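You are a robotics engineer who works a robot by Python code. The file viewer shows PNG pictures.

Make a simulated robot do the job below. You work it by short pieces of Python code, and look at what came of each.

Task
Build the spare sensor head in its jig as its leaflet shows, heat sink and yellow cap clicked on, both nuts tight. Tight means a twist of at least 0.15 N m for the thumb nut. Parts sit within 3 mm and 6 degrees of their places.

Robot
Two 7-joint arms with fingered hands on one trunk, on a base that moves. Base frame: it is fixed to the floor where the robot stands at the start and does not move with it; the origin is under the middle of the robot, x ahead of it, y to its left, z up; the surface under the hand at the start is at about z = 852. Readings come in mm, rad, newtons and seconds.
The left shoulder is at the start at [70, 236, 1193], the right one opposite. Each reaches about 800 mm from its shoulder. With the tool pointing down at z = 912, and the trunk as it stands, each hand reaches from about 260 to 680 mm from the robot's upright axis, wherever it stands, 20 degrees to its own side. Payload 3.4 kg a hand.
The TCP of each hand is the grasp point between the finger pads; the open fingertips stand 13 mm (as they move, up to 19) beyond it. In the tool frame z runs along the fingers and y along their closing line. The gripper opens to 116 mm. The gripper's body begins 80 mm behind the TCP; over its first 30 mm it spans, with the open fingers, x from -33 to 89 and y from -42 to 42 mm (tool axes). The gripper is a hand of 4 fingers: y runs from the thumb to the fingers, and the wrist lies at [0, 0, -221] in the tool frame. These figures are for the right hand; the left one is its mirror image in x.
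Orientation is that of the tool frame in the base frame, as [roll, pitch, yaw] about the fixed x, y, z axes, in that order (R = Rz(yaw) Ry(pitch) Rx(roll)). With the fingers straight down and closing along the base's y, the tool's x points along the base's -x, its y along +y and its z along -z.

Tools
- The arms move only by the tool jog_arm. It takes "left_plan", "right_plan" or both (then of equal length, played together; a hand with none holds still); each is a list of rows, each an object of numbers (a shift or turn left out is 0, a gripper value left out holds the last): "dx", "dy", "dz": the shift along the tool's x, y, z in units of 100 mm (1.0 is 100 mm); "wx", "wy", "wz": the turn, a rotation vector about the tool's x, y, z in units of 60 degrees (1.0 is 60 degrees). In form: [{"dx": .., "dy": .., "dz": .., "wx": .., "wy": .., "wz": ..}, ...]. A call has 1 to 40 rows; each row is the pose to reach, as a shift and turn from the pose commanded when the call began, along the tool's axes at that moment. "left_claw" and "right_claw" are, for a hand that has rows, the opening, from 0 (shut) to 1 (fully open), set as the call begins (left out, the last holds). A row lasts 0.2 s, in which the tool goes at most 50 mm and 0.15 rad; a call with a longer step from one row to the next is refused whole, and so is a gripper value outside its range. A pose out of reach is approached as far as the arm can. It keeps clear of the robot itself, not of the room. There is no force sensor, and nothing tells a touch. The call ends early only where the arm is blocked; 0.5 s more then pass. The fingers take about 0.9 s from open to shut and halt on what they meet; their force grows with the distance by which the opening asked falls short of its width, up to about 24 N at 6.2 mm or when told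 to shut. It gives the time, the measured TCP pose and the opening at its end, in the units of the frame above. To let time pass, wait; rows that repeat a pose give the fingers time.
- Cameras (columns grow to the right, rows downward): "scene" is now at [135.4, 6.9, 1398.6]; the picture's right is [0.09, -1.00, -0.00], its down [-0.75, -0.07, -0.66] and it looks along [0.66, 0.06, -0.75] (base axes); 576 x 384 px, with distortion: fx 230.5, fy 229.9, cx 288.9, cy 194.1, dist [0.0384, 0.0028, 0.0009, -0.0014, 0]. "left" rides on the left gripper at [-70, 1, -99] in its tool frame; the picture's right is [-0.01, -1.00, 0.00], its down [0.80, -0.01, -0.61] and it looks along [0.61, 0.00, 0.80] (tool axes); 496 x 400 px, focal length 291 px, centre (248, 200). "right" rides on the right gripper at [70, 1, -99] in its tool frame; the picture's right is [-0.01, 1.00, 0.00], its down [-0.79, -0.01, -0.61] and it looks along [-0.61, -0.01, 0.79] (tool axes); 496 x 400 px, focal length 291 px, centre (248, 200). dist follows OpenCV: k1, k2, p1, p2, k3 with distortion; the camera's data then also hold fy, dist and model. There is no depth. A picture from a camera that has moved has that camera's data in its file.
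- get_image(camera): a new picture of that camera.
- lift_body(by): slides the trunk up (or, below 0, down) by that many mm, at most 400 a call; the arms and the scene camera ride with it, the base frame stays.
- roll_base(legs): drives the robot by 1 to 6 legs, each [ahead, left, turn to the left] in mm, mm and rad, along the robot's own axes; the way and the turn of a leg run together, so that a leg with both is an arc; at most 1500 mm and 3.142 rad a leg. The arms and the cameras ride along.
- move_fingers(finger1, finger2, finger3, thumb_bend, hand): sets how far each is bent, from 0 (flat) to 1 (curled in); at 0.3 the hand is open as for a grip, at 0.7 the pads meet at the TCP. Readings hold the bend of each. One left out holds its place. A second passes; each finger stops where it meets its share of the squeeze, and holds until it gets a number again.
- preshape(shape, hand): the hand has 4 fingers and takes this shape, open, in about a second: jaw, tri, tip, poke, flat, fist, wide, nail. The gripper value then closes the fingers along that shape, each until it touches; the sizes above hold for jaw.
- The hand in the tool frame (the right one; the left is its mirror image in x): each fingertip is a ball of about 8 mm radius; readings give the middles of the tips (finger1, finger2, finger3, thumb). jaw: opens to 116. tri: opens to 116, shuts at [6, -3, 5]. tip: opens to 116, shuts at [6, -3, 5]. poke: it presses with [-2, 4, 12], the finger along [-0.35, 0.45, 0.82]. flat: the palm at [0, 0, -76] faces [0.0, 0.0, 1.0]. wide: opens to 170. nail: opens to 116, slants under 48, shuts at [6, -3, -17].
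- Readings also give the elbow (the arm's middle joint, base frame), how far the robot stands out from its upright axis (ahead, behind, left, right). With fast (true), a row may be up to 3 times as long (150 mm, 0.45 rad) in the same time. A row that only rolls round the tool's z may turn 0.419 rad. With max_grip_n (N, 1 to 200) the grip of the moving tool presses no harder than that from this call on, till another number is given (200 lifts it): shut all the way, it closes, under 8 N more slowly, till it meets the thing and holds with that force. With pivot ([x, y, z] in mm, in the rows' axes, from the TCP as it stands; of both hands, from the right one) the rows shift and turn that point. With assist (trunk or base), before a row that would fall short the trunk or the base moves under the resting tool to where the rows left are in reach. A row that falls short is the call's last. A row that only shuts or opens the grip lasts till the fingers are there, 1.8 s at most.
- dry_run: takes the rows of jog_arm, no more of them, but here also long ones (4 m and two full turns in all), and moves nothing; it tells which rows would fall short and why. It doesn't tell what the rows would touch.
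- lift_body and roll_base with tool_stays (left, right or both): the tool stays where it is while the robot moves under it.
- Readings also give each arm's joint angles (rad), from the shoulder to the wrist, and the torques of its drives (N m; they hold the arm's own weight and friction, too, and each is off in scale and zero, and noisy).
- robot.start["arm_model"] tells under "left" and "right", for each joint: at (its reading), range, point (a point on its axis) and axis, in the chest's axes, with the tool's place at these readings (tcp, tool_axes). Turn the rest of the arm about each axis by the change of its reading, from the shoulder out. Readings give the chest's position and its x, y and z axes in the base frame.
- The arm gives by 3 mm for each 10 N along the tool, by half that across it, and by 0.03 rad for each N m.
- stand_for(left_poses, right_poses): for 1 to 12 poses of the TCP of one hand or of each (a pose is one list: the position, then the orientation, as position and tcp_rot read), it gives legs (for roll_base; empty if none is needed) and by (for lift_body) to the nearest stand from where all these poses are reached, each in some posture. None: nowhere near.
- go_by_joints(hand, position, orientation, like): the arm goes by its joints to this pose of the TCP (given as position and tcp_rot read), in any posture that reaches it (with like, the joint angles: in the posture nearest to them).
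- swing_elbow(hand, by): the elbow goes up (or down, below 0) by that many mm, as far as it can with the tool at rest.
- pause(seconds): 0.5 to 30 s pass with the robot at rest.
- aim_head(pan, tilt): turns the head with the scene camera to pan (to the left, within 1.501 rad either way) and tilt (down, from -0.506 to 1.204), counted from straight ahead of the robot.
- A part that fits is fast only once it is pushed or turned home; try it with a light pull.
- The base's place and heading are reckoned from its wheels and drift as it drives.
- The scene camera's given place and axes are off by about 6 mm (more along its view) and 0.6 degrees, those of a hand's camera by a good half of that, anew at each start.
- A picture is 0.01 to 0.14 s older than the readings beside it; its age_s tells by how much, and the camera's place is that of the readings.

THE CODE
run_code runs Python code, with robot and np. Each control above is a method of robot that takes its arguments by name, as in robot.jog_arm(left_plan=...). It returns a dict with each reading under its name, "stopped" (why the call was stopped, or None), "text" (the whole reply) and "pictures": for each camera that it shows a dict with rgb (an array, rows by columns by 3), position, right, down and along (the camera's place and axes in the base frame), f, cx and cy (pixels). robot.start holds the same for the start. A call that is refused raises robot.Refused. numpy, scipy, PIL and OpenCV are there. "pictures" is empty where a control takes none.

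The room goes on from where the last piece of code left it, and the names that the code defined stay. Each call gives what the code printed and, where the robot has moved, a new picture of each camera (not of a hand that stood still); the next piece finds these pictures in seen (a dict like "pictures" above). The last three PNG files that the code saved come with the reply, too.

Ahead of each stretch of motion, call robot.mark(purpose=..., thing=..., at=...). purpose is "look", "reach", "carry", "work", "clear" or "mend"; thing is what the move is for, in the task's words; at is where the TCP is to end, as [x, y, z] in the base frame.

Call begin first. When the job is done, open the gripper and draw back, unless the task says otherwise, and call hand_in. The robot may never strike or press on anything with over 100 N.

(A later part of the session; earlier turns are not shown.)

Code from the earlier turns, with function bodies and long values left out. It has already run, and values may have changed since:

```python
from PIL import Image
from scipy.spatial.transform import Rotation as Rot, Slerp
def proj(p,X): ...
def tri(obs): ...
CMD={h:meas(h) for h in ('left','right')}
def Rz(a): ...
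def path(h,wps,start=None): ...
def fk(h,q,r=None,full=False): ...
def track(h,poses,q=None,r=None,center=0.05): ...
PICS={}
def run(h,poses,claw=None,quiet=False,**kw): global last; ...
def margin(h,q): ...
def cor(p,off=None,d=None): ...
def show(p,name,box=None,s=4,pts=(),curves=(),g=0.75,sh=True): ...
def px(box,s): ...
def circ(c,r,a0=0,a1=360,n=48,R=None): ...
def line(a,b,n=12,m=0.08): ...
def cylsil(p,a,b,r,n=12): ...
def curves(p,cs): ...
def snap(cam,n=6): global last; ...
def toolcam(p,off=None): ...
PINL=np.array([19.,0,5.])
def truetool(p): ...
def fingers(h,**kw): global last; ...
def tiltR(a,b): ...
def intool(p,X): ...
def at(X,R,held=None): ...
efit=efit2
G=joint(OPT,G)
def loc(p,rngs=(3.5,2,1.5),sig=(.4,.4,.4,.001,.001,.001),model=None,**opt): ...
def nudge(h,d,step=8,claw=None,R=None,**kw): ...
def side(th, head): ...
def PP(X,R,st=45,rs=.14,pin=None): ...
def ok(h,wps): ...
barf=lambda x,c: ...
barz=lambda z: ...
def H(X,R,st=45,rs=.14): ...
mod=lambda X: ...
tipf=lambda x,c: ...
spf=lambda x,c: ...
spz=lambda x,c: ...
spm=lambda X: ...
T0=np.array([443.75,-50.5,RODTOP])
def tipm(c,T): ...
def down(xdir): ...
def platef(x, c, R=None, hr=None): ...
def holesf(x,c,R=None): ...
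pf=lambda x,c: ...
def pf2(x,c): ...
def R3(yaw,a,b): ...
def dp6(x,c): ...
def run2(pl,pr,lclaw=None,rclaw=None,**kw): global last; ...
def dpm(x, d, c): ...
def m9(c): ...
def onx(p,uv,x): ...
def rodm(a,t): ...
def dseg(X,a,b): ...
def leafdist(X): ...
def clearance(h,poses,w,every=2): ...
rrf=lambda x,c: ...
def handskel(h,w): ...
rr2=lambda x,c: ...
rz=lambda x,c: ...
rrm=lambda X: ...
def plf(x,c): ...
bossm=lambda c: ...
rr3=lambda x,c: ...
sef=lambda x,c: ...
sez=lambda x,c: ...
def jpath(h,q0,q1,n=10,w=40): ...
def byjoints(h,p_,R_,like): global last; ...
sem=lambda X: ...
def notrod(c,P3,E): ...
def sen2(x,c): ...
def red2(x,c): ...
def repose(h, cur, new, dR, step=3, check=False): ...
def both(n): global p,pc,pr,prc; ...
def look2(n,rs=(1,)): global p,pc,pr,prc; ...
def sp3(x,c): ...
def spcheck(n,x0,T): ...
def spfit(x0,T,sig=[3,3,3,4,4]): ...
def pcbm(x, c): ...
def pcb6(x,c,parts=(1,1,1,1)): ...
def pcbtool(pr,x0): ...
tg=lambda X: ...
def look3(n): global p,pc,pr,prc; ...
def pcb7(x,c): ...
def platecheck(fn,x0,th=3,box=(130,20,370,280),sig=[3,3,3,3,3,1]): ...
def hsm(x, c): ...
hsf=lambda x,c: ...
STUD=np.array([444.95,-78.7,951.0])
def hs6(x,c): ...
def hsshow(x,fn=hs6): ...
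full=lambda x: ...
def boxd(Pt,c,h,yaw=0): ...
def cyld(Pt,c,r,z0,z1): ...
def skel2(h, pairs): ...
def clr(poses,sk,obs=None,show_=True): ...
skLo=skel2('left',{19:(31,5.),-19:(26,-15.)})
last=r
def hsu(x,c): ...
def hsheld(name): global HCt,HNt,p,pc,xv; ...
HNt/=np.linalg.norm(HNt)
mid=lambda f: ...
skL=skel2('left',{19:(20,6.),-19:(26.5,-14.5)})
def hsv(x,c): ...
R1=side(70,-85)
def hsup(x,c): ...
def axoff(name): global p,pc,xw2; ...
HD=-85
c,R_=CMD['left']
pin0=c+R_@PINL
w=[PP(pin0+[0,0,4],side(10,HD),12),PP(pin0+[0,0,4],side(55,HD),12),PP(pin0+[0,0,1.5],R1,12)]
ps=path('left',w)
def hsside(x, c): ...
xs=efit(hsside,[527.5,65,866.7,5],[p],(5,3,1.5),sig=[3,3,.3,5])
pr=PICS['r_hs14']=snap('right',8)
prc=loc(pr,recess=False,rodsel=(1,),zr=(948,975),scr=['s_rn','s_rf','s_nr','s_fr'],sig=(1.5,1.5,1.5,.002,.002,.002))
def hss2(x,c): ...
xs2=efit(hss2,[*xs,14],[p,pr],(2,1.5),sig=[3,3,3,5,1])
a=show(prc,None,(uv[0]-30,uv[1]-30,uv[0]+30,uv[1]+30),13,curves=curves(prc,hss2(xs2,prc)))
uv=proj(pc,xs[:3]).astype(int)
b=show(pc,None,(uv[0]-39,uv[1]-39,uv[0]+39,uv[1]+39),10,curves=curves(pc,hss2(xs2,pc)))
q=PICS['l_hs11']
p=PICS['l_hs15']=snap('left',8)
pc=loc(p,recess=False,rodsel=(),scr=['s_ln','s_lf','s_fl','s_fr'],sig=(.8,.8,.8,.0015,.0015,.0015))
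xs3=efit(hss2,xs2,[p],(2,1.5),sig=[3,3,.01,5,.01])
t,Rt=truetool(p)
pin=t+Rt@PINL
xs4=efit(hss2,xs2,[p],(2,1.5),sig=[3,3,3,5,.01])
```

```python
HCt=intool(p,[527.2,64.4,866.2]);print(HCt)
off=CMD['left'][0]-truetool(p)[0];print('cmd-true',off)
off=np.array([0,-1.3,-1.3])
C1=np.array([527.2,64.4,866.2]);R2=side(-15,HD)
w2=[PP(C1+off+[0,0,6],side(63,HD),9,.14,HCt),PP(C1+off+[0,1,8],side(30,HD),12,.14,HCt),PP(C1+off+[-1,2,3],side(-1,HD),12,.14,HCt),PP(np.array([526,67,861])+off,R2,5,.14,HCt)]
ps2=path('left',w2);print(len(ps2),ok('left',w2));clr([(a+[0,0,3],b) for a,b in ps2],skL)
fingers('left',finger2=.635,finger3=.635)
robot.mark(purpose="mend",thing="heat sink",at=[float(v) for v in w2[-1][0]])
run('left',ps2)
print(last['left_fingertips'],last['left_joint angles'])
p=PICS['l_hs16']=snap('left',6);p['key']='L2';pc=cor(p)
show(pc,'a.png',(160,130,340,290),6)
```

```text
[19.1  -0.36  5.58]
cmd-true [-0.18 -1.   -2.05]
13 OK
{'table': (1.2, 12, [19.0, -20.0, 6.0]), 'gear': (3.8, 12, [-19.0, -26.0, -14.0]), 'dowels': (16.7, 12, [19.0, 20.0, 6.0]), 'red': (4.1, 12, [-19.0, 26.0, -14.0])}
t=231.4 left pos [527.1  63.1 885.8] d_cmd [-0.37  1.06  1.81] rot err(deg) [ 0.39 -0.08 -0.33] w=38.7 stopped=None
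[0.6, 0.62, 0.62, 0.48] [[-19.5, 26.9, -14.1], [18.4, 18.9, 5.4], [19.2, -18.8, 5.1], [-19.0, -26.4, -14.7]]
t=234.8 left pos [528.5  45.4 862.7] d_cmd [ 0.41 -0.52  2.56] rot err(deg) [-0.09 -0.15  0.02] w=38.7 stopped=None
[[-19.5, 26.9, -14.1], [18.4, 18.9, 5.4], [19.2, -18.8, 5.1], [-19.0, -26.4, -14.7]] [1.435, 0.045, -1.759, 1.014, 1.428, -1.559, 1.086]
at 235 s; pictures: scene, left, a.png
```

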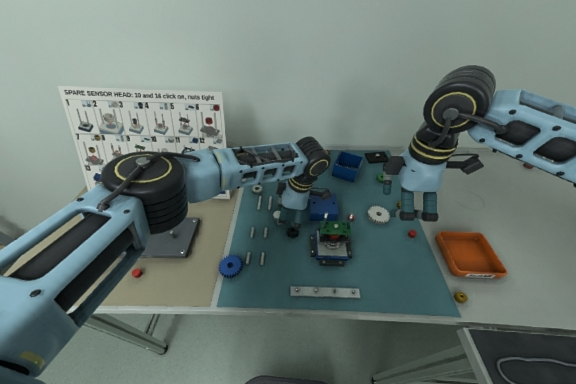

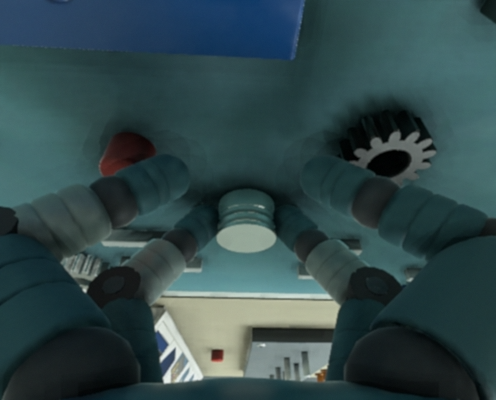

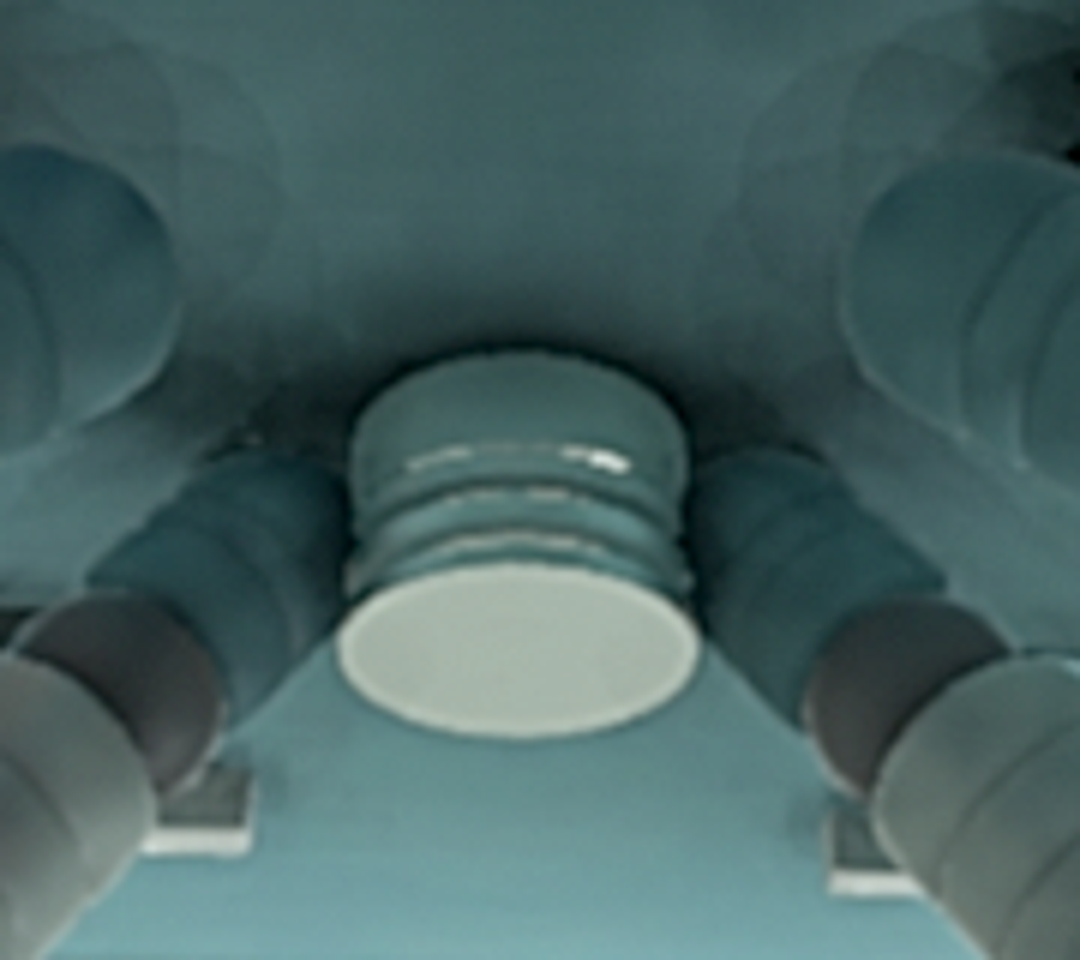

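```python
def hstool(p,x0,sig=[1,1,1,4,4],png='a.png'):
    q=toolcam(p);q['key']='L2'
    Z=Rot.align_vectors([HNt],[[0,0,1]])[0].as_matrix()   # z toward the closed end
    def m(x,c):
        R_=Z@tiltR(x[3],x[4]);nn=R_[:,2];cc=np.array(x[:3]);v=c['position']-cc;v-=nn*(v@nn);v/=np.linalg.norm(v);Rb_=np.c_[v,np.cross(nn,v),nn]
        return [(circ(cc+nn*9,13.62,0,360,40,R=Rb_),0),(circ(cc-nn*9.2,13.62,-65,65,16,Rb_),0)]
    x=efit(m,x0,[p],(2.5,2,1.5),sig=sig,camfn=lambda x,i:q)
    nn=(Z@tiltR(x[3],x[4]))[:,2];print('centre',x[:3],'axis',nn,'tips',p['tips'][1:3].tolist())
    if png: show(q,png,(190,160,310,280),8,curves=curves(q,m(x,q)))
    return x,nn
HNt=np.array([.342,0,-.94])
x15,_=hstool(PICS['l_hs15'],[19.1,-.3,5.6,0,0],png='b.png');x16,n16=hstool(PICS['l_hs16'],[19.1,-.3,5.6,0,0])
HCt=x16[:3]
for hd in (-85,-87.6):
    R3_=side(-20,hd)
    w3=[PP([524,66,885],R3_,12,.14,HCt),PP([490,40,960],R3_,35,.14,HCt),PP([455,-25,1022],R3_,35,.14,HCt),PP([445,-78,1020],R3_,25,.14,HCt),PP([445,-78.7,953],R3_,16,.14,HCt)]
    ps3=path('left',w3);q3,w=track('left',ps3);print(len(ps3),ok('left',w3),q3,w,margin('left',q3));clr(ps3,skL)
print(ps3[-1][0],fk('left',q3,None,True)[2].round())
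```

```text
fit [18.5  -0.42  4.76  0.04 -1.3 ] n 54 of 56 med px 0.2 inl 0.93
centre [18.5  -0.42  4.76] axis [ 0.36 -0.   -0.93] tips [[18.9, 29.2, 5.7], [18.2, -29.2, 4.7]]
fit [17.93 -0.45  4.24 -0.1   2.79] n 56 of 56 med px 0.11 inl 1.0
centre [17.93 -0.45  4.24] axis [ 0.3   0.   -0.96] tips [[18.4, 18.9, 5.4], [19.2, -18.8, 5.1]]
16 left hand would fall short: row 9, 10, 11, 12, 13, 14, 15, 16 (row 9: the arm would meet the other arm; short  [ 1.51 -0.38 -1.61  0.74  1.43 -1.85  1.24] 36.22675751439792 0.020000000000000018
{'table': (10.4, 0, [19.0, -20.0, 6.0]), 'stack': (-1.0, 15, [19.0, -20.0, 6.0]), 'T0': (0.5, 6, [-19.0, -26.0, -8.0]), 'T1': (16.8, 12, [-19.0, -26.0, -14.0]), 'gear': (8.7, 0, [-19.0, -26.0, -8.0]), 'dowels': (18.8, 0, [19.0, 20.0, 6.0]), 'red': (10.3, 0, [-19.0, 26.0, -8.0])}
16 left hand would fall short: row 8, 9, 10, 11, 12, 13, 14, 15, 16 (row 8: the arm would meet the other arm; sho [ 1.52 -0.38 -1.62  0.77  1.44 -1.84  1.21] 27.795445584732384 0.020000000000000018
{'table': (10.4, 0, [19.0, -20.0, 6.0]), 'stack': (-1.0, 15, [19.0, -20.0, 6.0]), 'T0': (0.8, 6, [-19.0, -26.0, -14.0]), 'T1': (17.9, 12, [-19.0, -26.0, -14.0]), 'gear': (8.2, 0, [-19.0, -26.0, -8.0]), 'dowels': (19.2, 0, [19.0, 20.0, 6.0]), 'red': (10.9, 0, [-19.0, 26.0, -8.0])}
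[446.21 -96.96 950.85] [[  70.  167. 1192.]
 [  70.  234. 1192.]
 [ 146.  204. 1188.]
 [ 313.  106. 1177.]
 [ 379.   29. 1171.]
 [ 463. -159. 1158.]
 [ 461. -140. 1107.]]
at 235 s; pictures: scene, b.png, a.png
```

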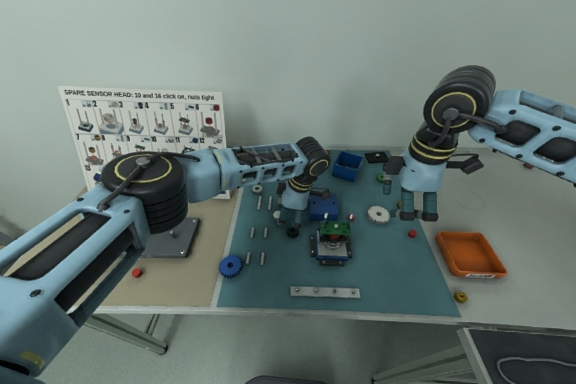

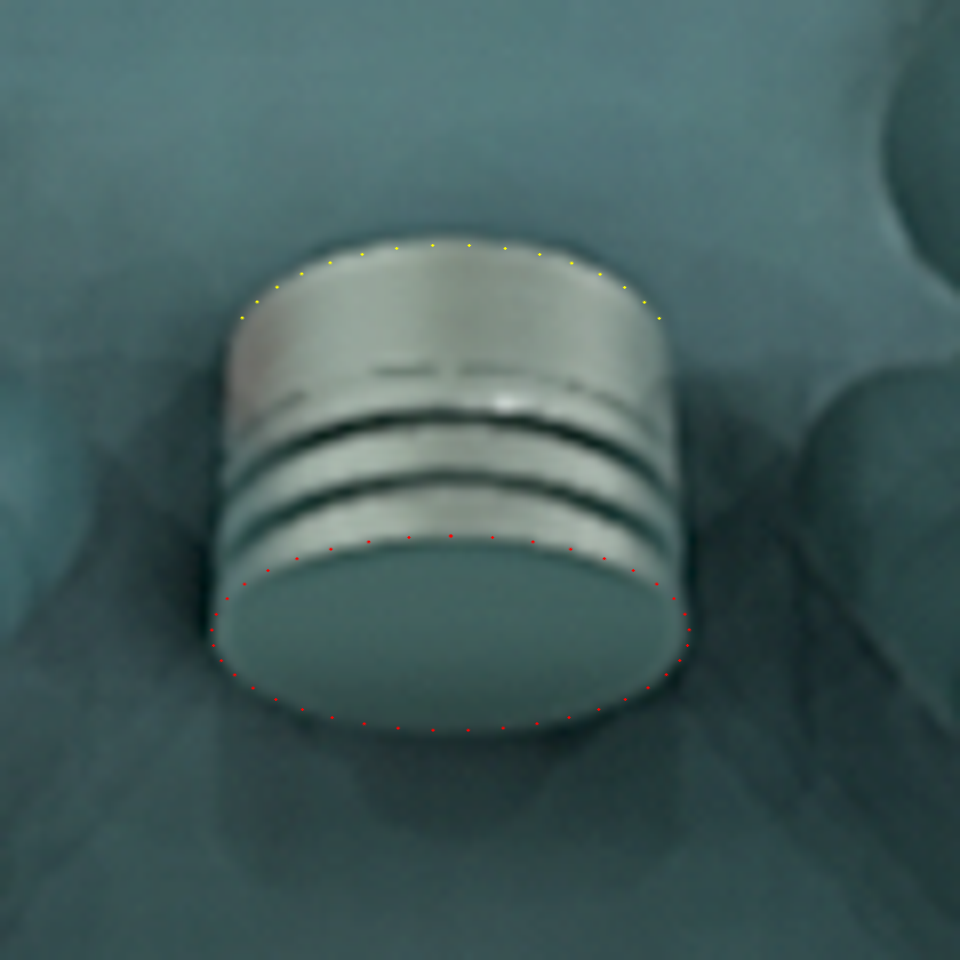

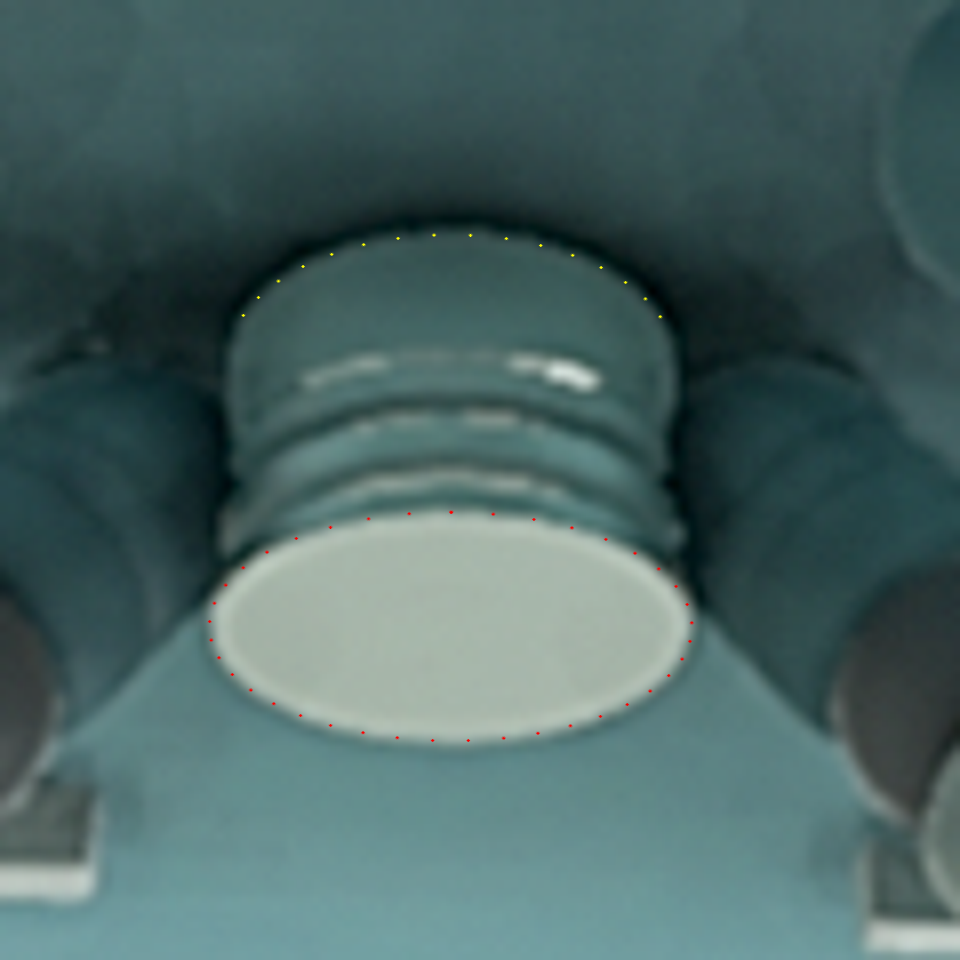

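```python
fingers('left',finger2=.555,finger3=.555)
Rh=side(60,G[2]-90)
c,R_=CMD['left'];pin0=c+R_@PINL;print(pin0)
w=[PP(pin0+[0,0,7],side(5,HD),12),PP(pin0+[0,0,9],side(45,-87),12),PP([526.5,65,865],Rh,12)]
ps=path('left',w);print(len(ps),ok('left',w));clr([(a+[0,0,1.5],b) for a,b in ps],skLo)
robot.mark(purpose="reach",thing="heat sink",at=[float(v) for v in w[-1][0]])
run('left',ps)
p=PICS['l_hs17']=snap('left',8);p['key']='L2';pc=loc(p,recess=False,rodsel=(),scr=['s_ln','s_lf','s_fl','s_fr'],sig=(.8,.8,.8,.0015,.0015,.0015))
hsup=lambda x,c:[(circ([x[0],x[1],x[2]],13.62,n=40),1)]
xw2=efit(hsup,[527,66,870.6],[p],(6,3,1.5),sig=[3,3,.01])
t,Rt=truetool(p);pin=t+Rt@PINL;print('pinch',pin,'axis minus pinch',xw2-pin)
xw3=efit(hsup,xw2,[p],(2,1.5),sig=[3,3,3]);print(xw3-pin)
uv=proj(pc,xw2).astype(int);show(pc,'a.png',(uv[0]-90,uv[1]-60,uv[0]+90,uv[1]+70),6,curves=curves(pc,hsup(xw2,pc)),pts=proj(pc,p['tips'][1:3]@Rt.T+t))
```

```text
t=235.6 left pos [528.5  45.2 862.6] d_cmd [ 0.41 -0.72  2.46] rot err(deg) [-0.19 -0.27 -0.01] w=38.7 stopped=None
[0.6, 0.55, 0.55, 0.48] [[-19.5, 26.9, -14.1], [19.5, 29.9, 5.0], [18.7, -29.7, 4.5], [-19.0, -26.4, -14.7]]
[526.38  65.49 860.23]
10 OK
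{'table': (2.9, 0, [19.0, -31.0, 5.0]), 'gear': (8.6, 0, [-19.0, -26.0, -9.0]), 'dowels': (10.9, 9, [19.0, 40.0, -18.0]), 'red': (8.9, 0, [-19.0, 26.0, -9.0])}
t=238.2 left pos [526.   61.9 885.3] d_cmd [-0.71  2.07  1.35] rot err(deg) [ 0.13 -0.04 -0.11] w=38.7 stopped=None
fit [-0.63  0.11  0.16 -0.   -0.   -0.  ] n 80 of 116 med px 0.26 inl 0.92
 delta [-0.63  0.11  0.16] [-0.11 -0.04 -0.16]
fit [527.17  65.97 870.6 ] n 40 of 40 med px 0.24 inl 0.82
pinch [527.03  67.77 866.52] axis minus pinch [ 0.14 -1.8   4.08]
fit [527.02  66.51 872.04] n 40 of 40 med px 0.12 inl 0.98
[-0.   -1.26  5.52]
at 238 s; pictures: scene, left, a.png
```

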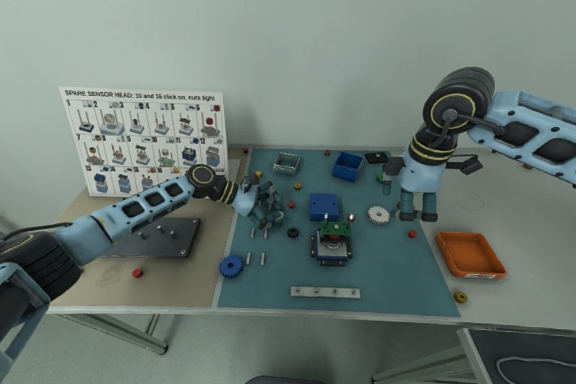

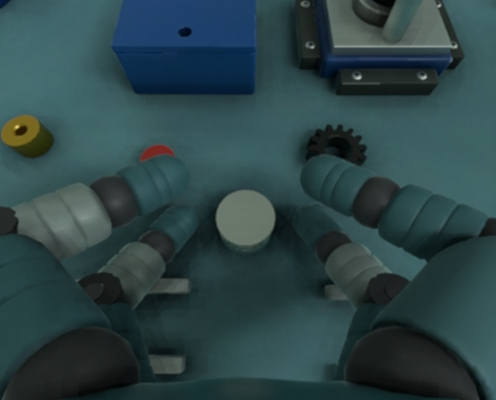

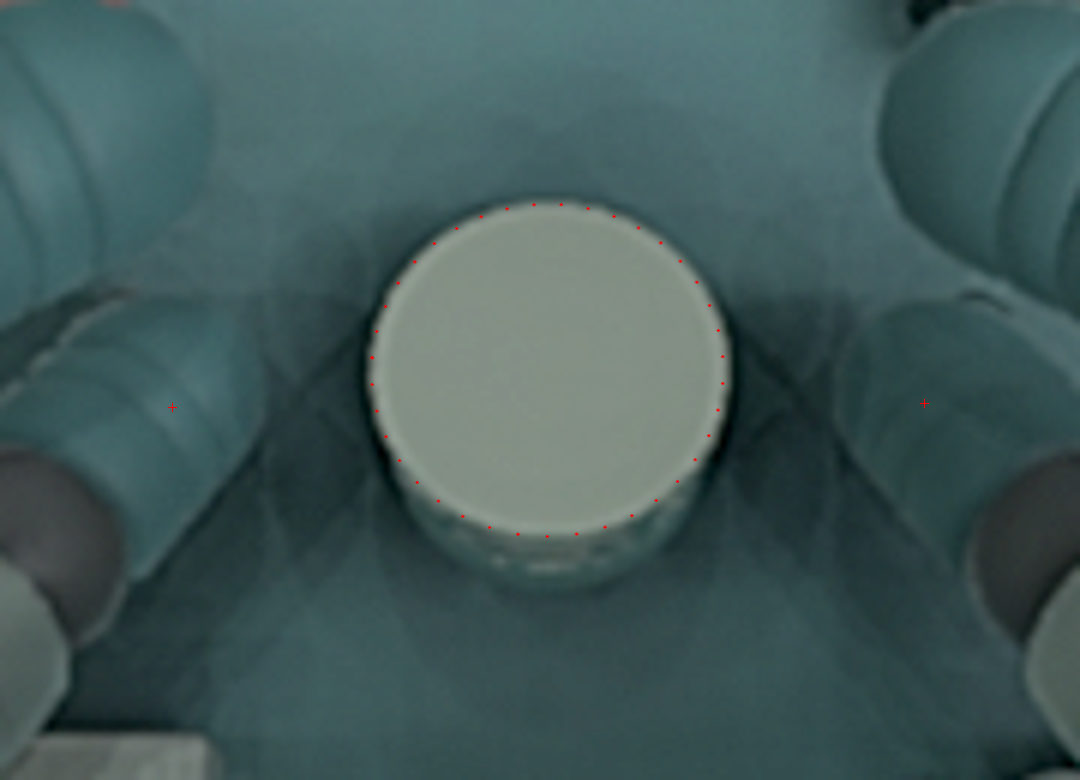

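```python
nudge('left',[0.1,-1.7,-3.3],step=3)
def axcheck(name):
    global p,pc,xw2
    p=PICS[name]=snap('left',8);p['key']='L2';pc=loc(p,recess=False,rodsel=(),scr=['s_ln','s_lf','s_fl','s_fr'],sig=(.8,.8,.8,.0015,.0015,.0015))
    xw2=efit(hsup,[xw2[0],xw2[1],871],[p],(4,3,1.5),sig=[3,3,.01])
    t,Rt=truetool(p);pin=t+Rt@PINL;print('pinch',pin,'axis minus pinch',xw2-pin,p['tips'][1:3].tolist())
axcheck('l_hs18')
```

```text
t=239.1 left pos [526.5  59.5 883.1] d_cmd [-0.31  1.37  2.45] rot err(deg) [ 0.13  0.02 -0.22] w=38.7 stopped=None
fit [-0.64 -0.14 -0.   -0.   -0.   -0.  ] n 77 of 116 med px 0.16 inl 0.91
 delta [-0.64 -0.14 -0.  ] [-0.05 -0.03 -0.06]
fit [527.32  66.03 871.  ] n 40 of 40 med px 0.25 inl 0.88
pinch [527.63  65.62 863.8 ] axis minus pinch [-0.31  0.41  7.2 ] [[19.5, 29.9, 5.0], [18.7, -29.7, 4.5]]
at 239 s; pictures: scene, left
```

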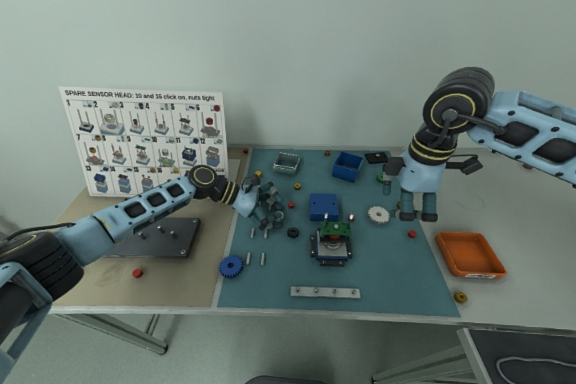

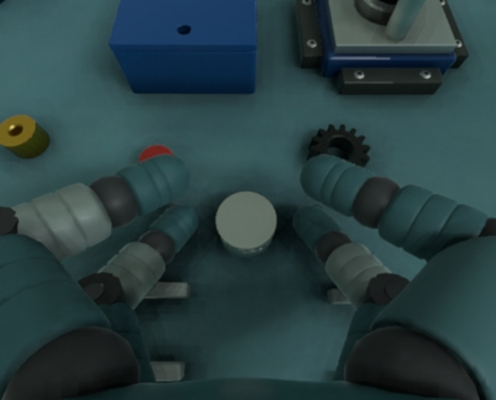

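```python
HH=18.4
fingers('left',finger2=.635,finger3=.635)
def topcam(name):
    global p
    p=PICS[name]=snap('left',6);p['key']='L';q=toolcam(p)
    Z=Rot.align_vectors([Rh.T@[0,0,1.]],[[0,0,1]])[0].as_matrix()
    x=efit(lambda x,c:[(circ(x[:3],13.62,n=40,R=Z),1)],HT0,[p],(3,2,1.5),sig=[.5,.5,.5],camfn=lambda x,i:q,quiet=True)
    print('top in tool',x,'uv',proj(q,x),'tips',p['tips'][1:3].tolist());return x
HT0=intool(PICS['l_hs18'],xw2);print(HT0,proj(toolcam(PICS['l_hs18']),HT0))
xa=topcam('l_hs19')
robot.mark(purpose="carry",thing="heat sink",at=[float(v) for v in at([STUD[0],STUD[1],944+HH],Rh,HT0)])
nudge('left',[-3,-3,20],step=8)
xb=topcam('l_hs20')
```

```text
t=240.4 left pos [526.5  59.3 883.1] d_cmd [-0.31  1.17  2.45] rot err(deg) [ 0.13  0.02 -0.22] w=38.7 stopped=None
[0.6, 0.62, 0.62, 0.48] [[-19.5, 26.9, -14.1], [18.8, 18.9, 5.5], [19.4, -19.4, 4.2], [-19.0, -26.4, -14.7]]
[12.98 -0.27  1.01] [245.5  218.52]
top in tool [12.37 -0.    0.03] uv [244.89 218.92] tips [[18.8, 18.9, 5.5], [19.4, -19.4, 4.2]]
t=241.5 left pos [524.   56.3 902.4] d_cmd [0.19 1.17 1.75] rot err(deg) [ 0.19 -0.12  0.04] w=38.7 stopped=None
top in tool [12.58  0.24 -0.55] uv [244.34 220.12] tips [[18.8, 18.9, 5.5], [19.4, -19.4, 4.2]]
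at 241 s; pictures: scene, left
```

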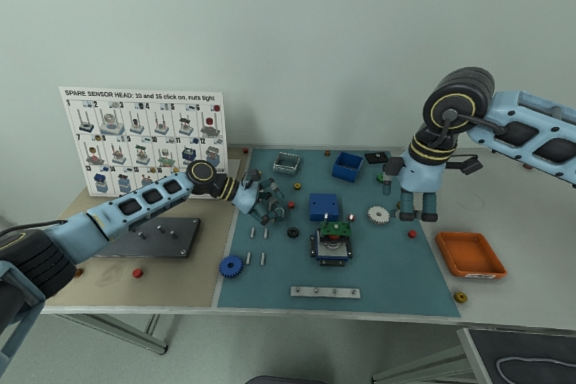

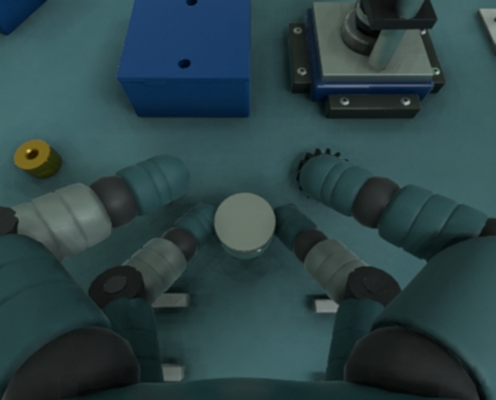

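```python
last=robot.pause(seconds=1.5)
xc=topcam('l_hs21')
ims=[show(toolcam(PICS[k]),None,(205,180,285,270),6) for k in('l_hs19','l_hs20','l_hs21')]
Image.fromarray(np.hstack(ims)).save('a.png')
```

```text
top in tool [12.56  0.24 -0.59] uv [244.34 220.15] tips [[18.8, 18.9, 5.5], [19.4, -19.4, 4.2]]
at 243 s; pictures: scene, a.png
```

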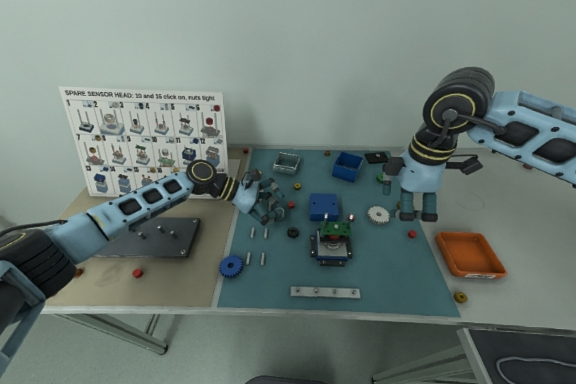

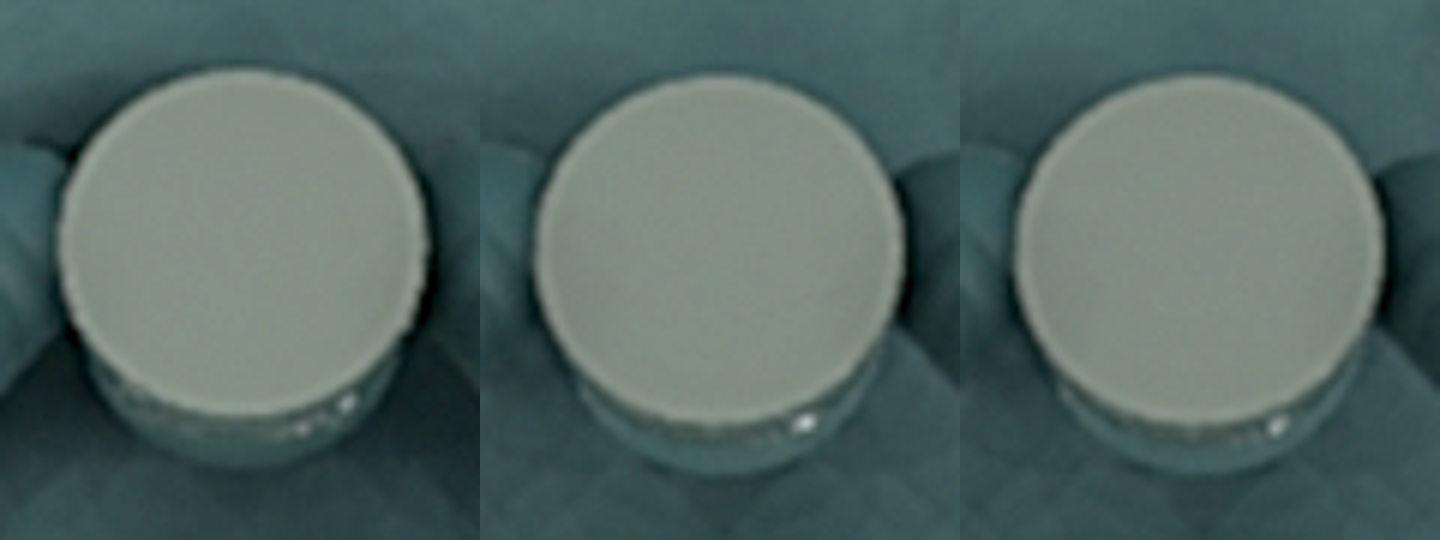

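```python
HELD=np.array(xc)
wps=[H([505,42,935],Rh,18),H([470,5,1005],Rh,24),H([452,-30,1026],Rh,20),H([446,-66,1029],Rh,18),H([445.5,-78.5,1020],Rh,14),H([445.5,-79.3,STUD[2]+6+HH],Rh,12)]
ps=path('left',wps);print(len(ps),ok('left',wps));clr(ps,skL)
run('left',ps)
xd=topcam('l_hs22')
look3('hs22')
t,Rt=truetool(p);X=t+Rt@xd;print(X)
x=efit(hs6,[*X,0,0],[p,pr],(3,2,1.5),sig=[3,3,3,4,4],mask=notrod)
print('foot',x[:3]-HH*tiltR(x[3],x[4])[:,2]-STUD);hsshow(x)
```

```text
19 OK
{'stack': (13.6, 18, [19.0, -20.0, 6.0]), 'T0': (15.4, 10, [19.0, -20.0, 6.0]), 'T1': (19.2, 18, [19.0, -20.0, 6.0])}
t=247.5 left pos [444.4 -85.3 986.9] d_cmd [-1.14  0.79  0.92] rot err(deg) [ 0.18 -0.04 -0.06] w=38.7 stopped=None
top in tool [13.    0.23  0.99] uv [244.39 218.58] tips [[18.7, 14.7, 4.4], [18.6, -15.6, 4.3]]
fit [-0.31 -1.01 -1.05 -0.    0.   -0.  ] n 104 of 174 med px 0.25 inl 0.87
 delta [-0.31 -1.01 -1.05] [-0.04  0.17 -0.06]
fit [ 0.22 -1.61  1.99  0.    0.   -0.  ] n 135 of 148 med px 0.17 inl 0.97
 delta [ 0.22 -1.61  1.99] [ 0.06  0.   -0.02]
[443.97 -79.39 974.57]
fit [443.76 -80.37 976.48   2.92   0.69] n 10 of 92 med px 0.22 inl 0.8
foot [-1.41 -0.73  7.11]
at 247 s; pictures: scene, left, a.png
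```

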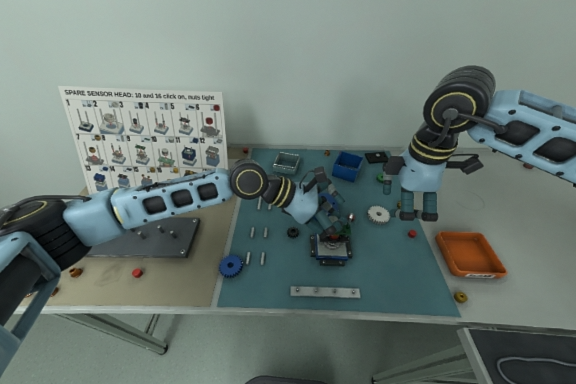

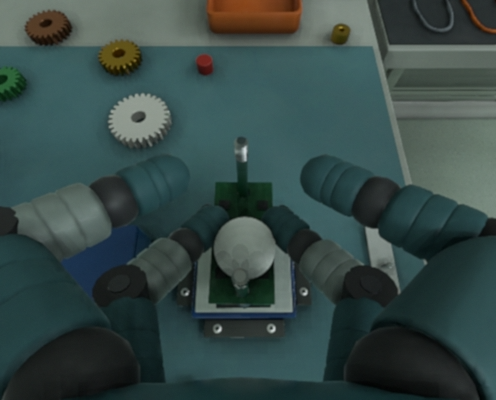

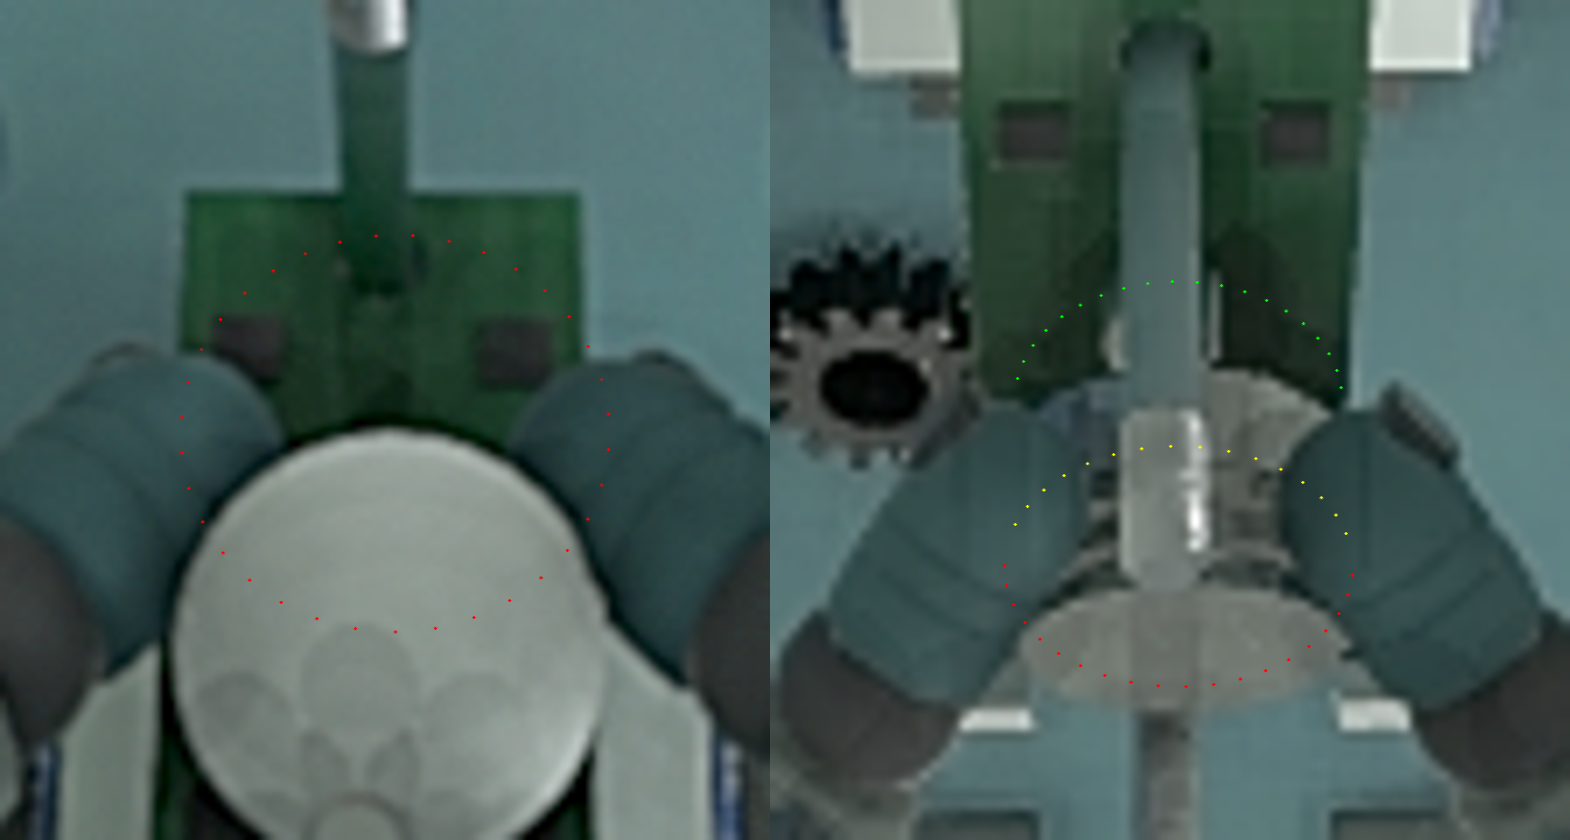

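```python
uvL=(244.5,246.5)
b0=proj(prc,x[:3]-[0,0,15]).astype(int);uvR=px((b0[0]-40,b0[1]-42),10)(1183-770,647)
X,res=tri([(pc,uvL),(prc,uvR)]);print(X,res)
def hs7(x,c):
    R_=tiltR(x[3],x[4]);n=R_[:,2];t=np.array(x[:3])
    if c['key']=='L': return [(circ(t,13.62,130,410,36,R=R_),1)]
    return [(circ(t,13.62,10,70,8,R_),0),(circ(t,13.62,110,170,8,R_),0),(circ(t,13.62,215,250,6,R_),1),(circ(t,13.62,290,325,6,R_),1),(circ(t-n*HH,13.62,215,255,7,R_),0),(circ(t-n*HH,13.62,290,320,6,R_),0)]
xq=efit(hs7,[*X,-8,0],[p,pr],(3,2,1.5),sig=[3,3,3,10,4])
n=tiltR(xq[3],xq[4])[:,2];print('axis',n,'centre',xq[:3]-n*HH/2,'foot',xq[:3]-n*HH);print('pinch',t+Rt@PINL,'tips',(p['tips']@Rt.T+t)[1:3],last['left_bend'])
hsshow(xq,hs7)
show(pc,'b.png',(130,150,360,340),5,curves=curves(pc,[line([*T0[:2],950],[*T0[:2],997.3],20,0),circ([*T0[:2],975],2.7,n=12)]))
```

```text
[443.11 -66.89 973.36] [array([ 0.6, -0. ]), array([-0.3,  0. ])]
fit [443.4  -66.49 973.28 -15.89  -1.57] n 73 of 77 med px 0.17 inl 0.9
axis [-0.03  0.27  0.96] centre [443.65 -69.01 964.44] foot [443.9  -71.53 955.59]
pinch [443.74 -79.84 967.37] tips [[458.42 -78.89 967.9 ]
 [428.14 -80.06 968.1 ]] [0.6, 0.65, 0.66, 0.48]
at 247 s; pictures: a.png, b.png
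```

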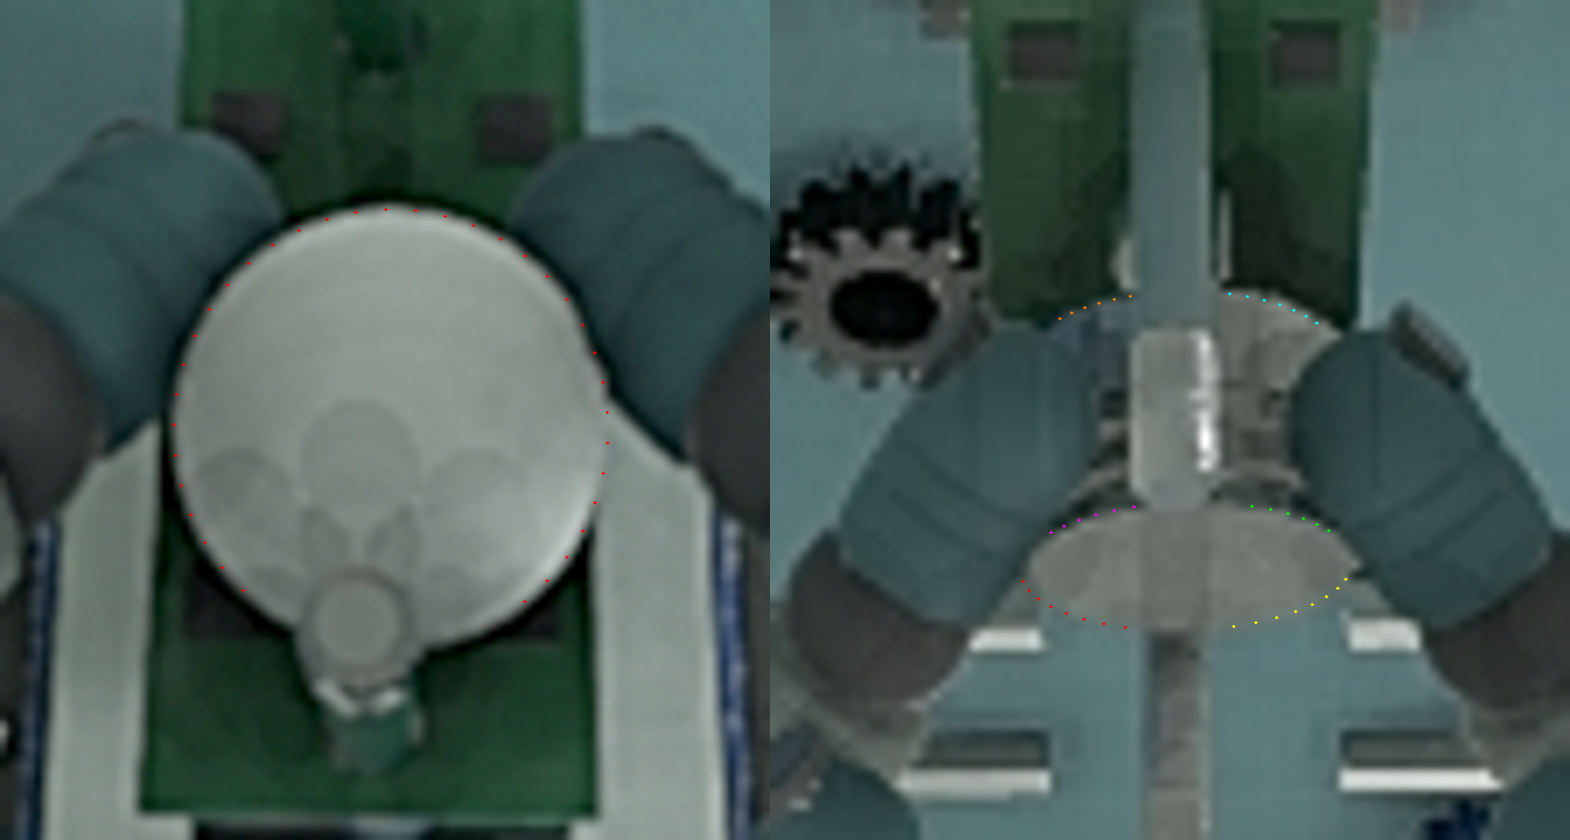

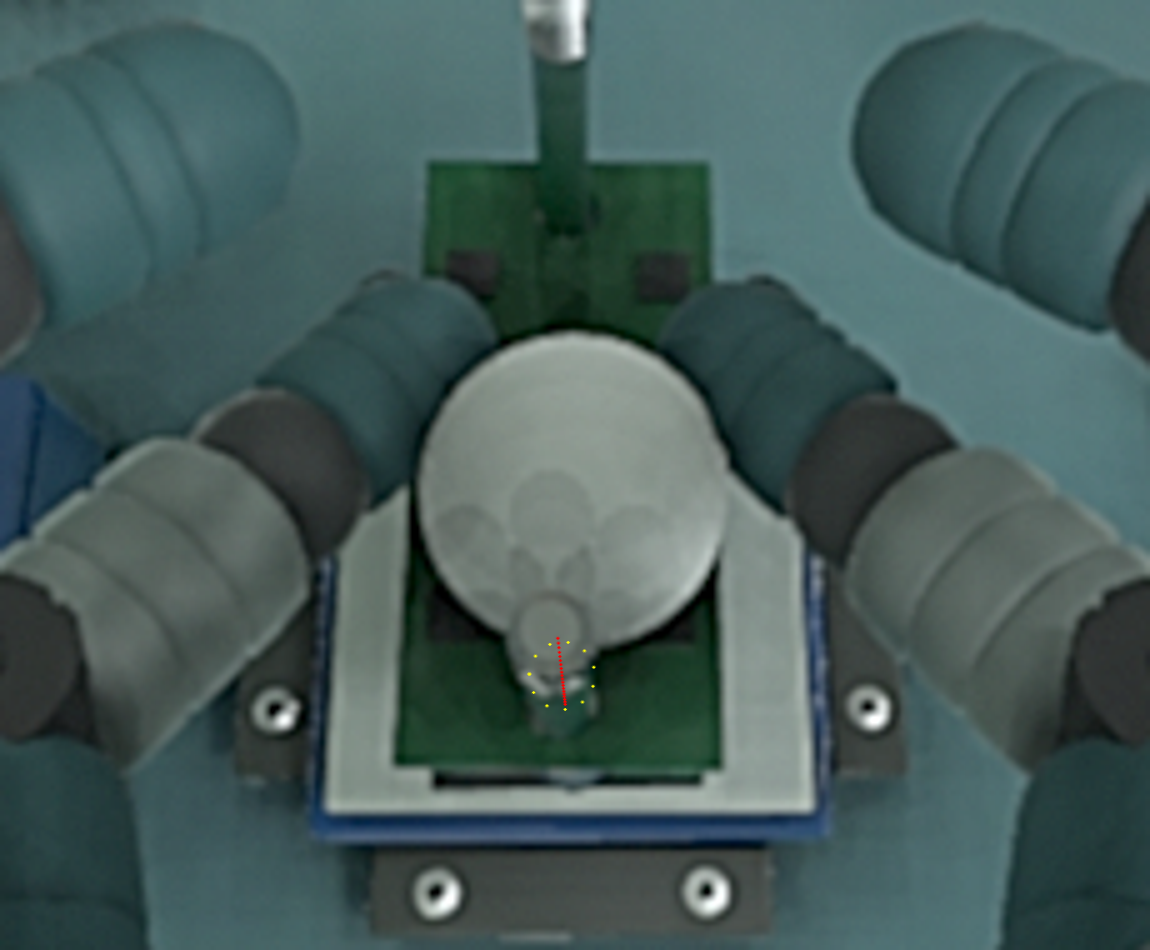

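```python
robot.mark(purpose="mend",thing="heat sink",at=[444.5,-85,979])
nudge('left',[0,0,-6.5],step=2.5)
print(last['left_fingertips'])
def hslook(name,x0):
    global xq,n,t,Rt
    look3(name)
    xq=efit(hs7,x0,[p,pr],(4,2.5,1.5),sig=[3,3,3,10,4])
    n=tiltR(xq[3],xq[4])[:,2];t,Rt=truetool(p);print('axis',n,'centre',xq[:3]-n*HH/2,'foot',xq[:3]-n*HH);print('pinch',t+Rt@PINL)
    hsshow(xq,hs7)
hslook('hs23',xq-[0,0,6,0,0])
```

```text
t=248.5 left pos [444.  -84.6 980. ] d_cmd [-1.54  1.49  0.52] rot err(deg) [ 0.18 -0.04 -0.06] w=38.7 stopped=None
[[-19.5, 26.9, -14.1], [18.7, 19.0, 4.9], [18.9, -19.4, 4.8], [-19.0, -26.4, -14.7]]
fit [ 0.33 -0.62  0.61  0.    0.   -0.  ] n 111 of 174 med px 0.21 inl 0.87
 delta [ 0.33 -0.62  0.61] [ 0.08  0.09 -0.02]
fit [ 0.35 -1.5   2.05  0.    0.   -0.  ] n 131 of 148 med px 0.16 inl 0.97
 delta [ 0.35 -1.5   2.05] [ 0.03  0.02 -0.02]
fit [441.37 -66.09 966.87 -21.32  -5.67] n 74 of 77 med px 0.16 inl 0.99
axis [-0.1   0.36  0.93] centre [442.25 -69.43 958.35] foot [443.14 -72.77 949.82]
pinch [444.07 -80.69 960.71]
at 249 s; pictures: scene, left, a.png
```

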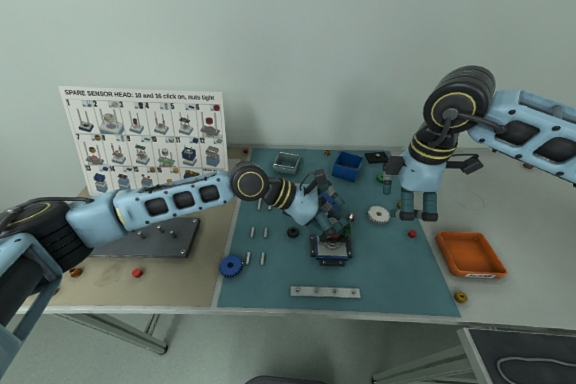

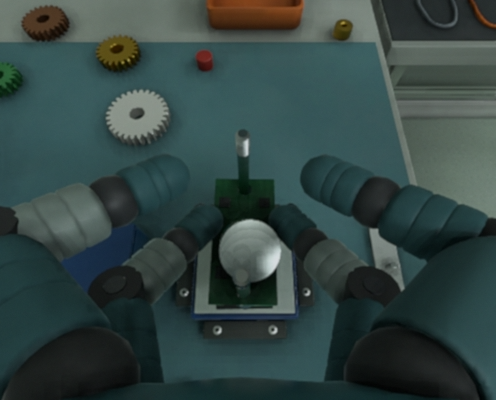

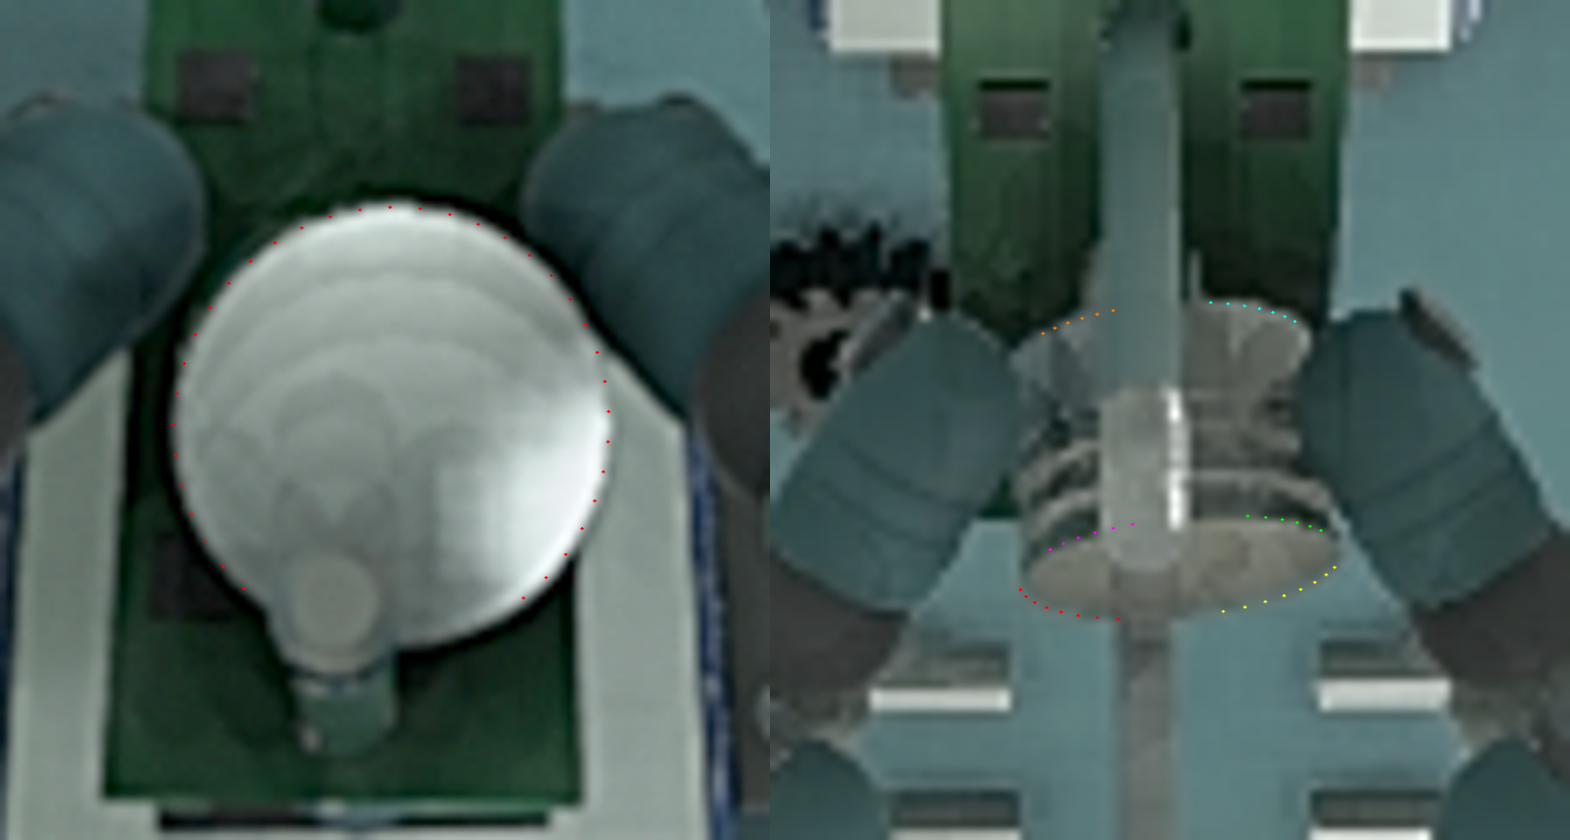

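```python
fingers('left',finger2=.575,finger3=.575)
Rh2=side(66,G[2]-90);cen=xq[:3]-n*HH/2
tgt=cen+n*1.0+0.3*np.array([0,.93,-.36]);pin=t+Rt@PINL
repose('left',pin,tgt,Rh2@Rh.T,step=4)
hslook('hs24',xq)
pin=t+Rt@PINL;cen=xq[:3]-n*HH/2;d=pin-cen;print('pinch-centre',d,'along',d@n,'perp',d-n*(d@n))
```

```text
t=249.4 left pos [444.  -84.7 980. ] d_cmd [-1.54  1.39  0.52] rot err(deg) [ 0.24 -0.06 -0.06] w=38.7 stopped=None
[0.6, 0.57, 0.57, 0.48] [[-19.5, 26.9, -14.1], [19.2, 26.1, 5.4], [18.6, -27.4, 5.6], [-19.0, -26.4, -14.7]]
t=250.8 left pos [444.  -71.9 980.8] d_cmd [0.45 0.3  2.4 ] rot err(deg) [ 0.17 -0.19  0.03] w=38.7 stopped=None
fit [-0.34 -0.52  1.47  0.   -0.   -0.  ] n 129 of 174 med px 0.21 inl 0.91
 delta [-0.34 -0.52  1.47] [ 0.   -0.04 -0.06]
fit [ 0.25 -1.51  2.23  0.    0.   -0.  ] n 136 of 148 med px 0.17 inl 0.91
 delta [ 0.25 -1.51  2.23] [ 0.02  0.01 -0.02]
fit [441.27 -65.89 966.74 -21.13  -5.41] n 75 of 77 med px 0.13 inl 0.97
axis [-0.09  0.36  0.93] centre [442.12 -69.2  958.19] foot [442.96 -72.51 949.65]
pinch [443.28 -68.41 960.43]
pinch-centre [1.16 0.79 2.24] along 2.256962719566759 perp [ 1.37 -0.02  0.15]
at 251 s; pictures: scene, left, a.png
```

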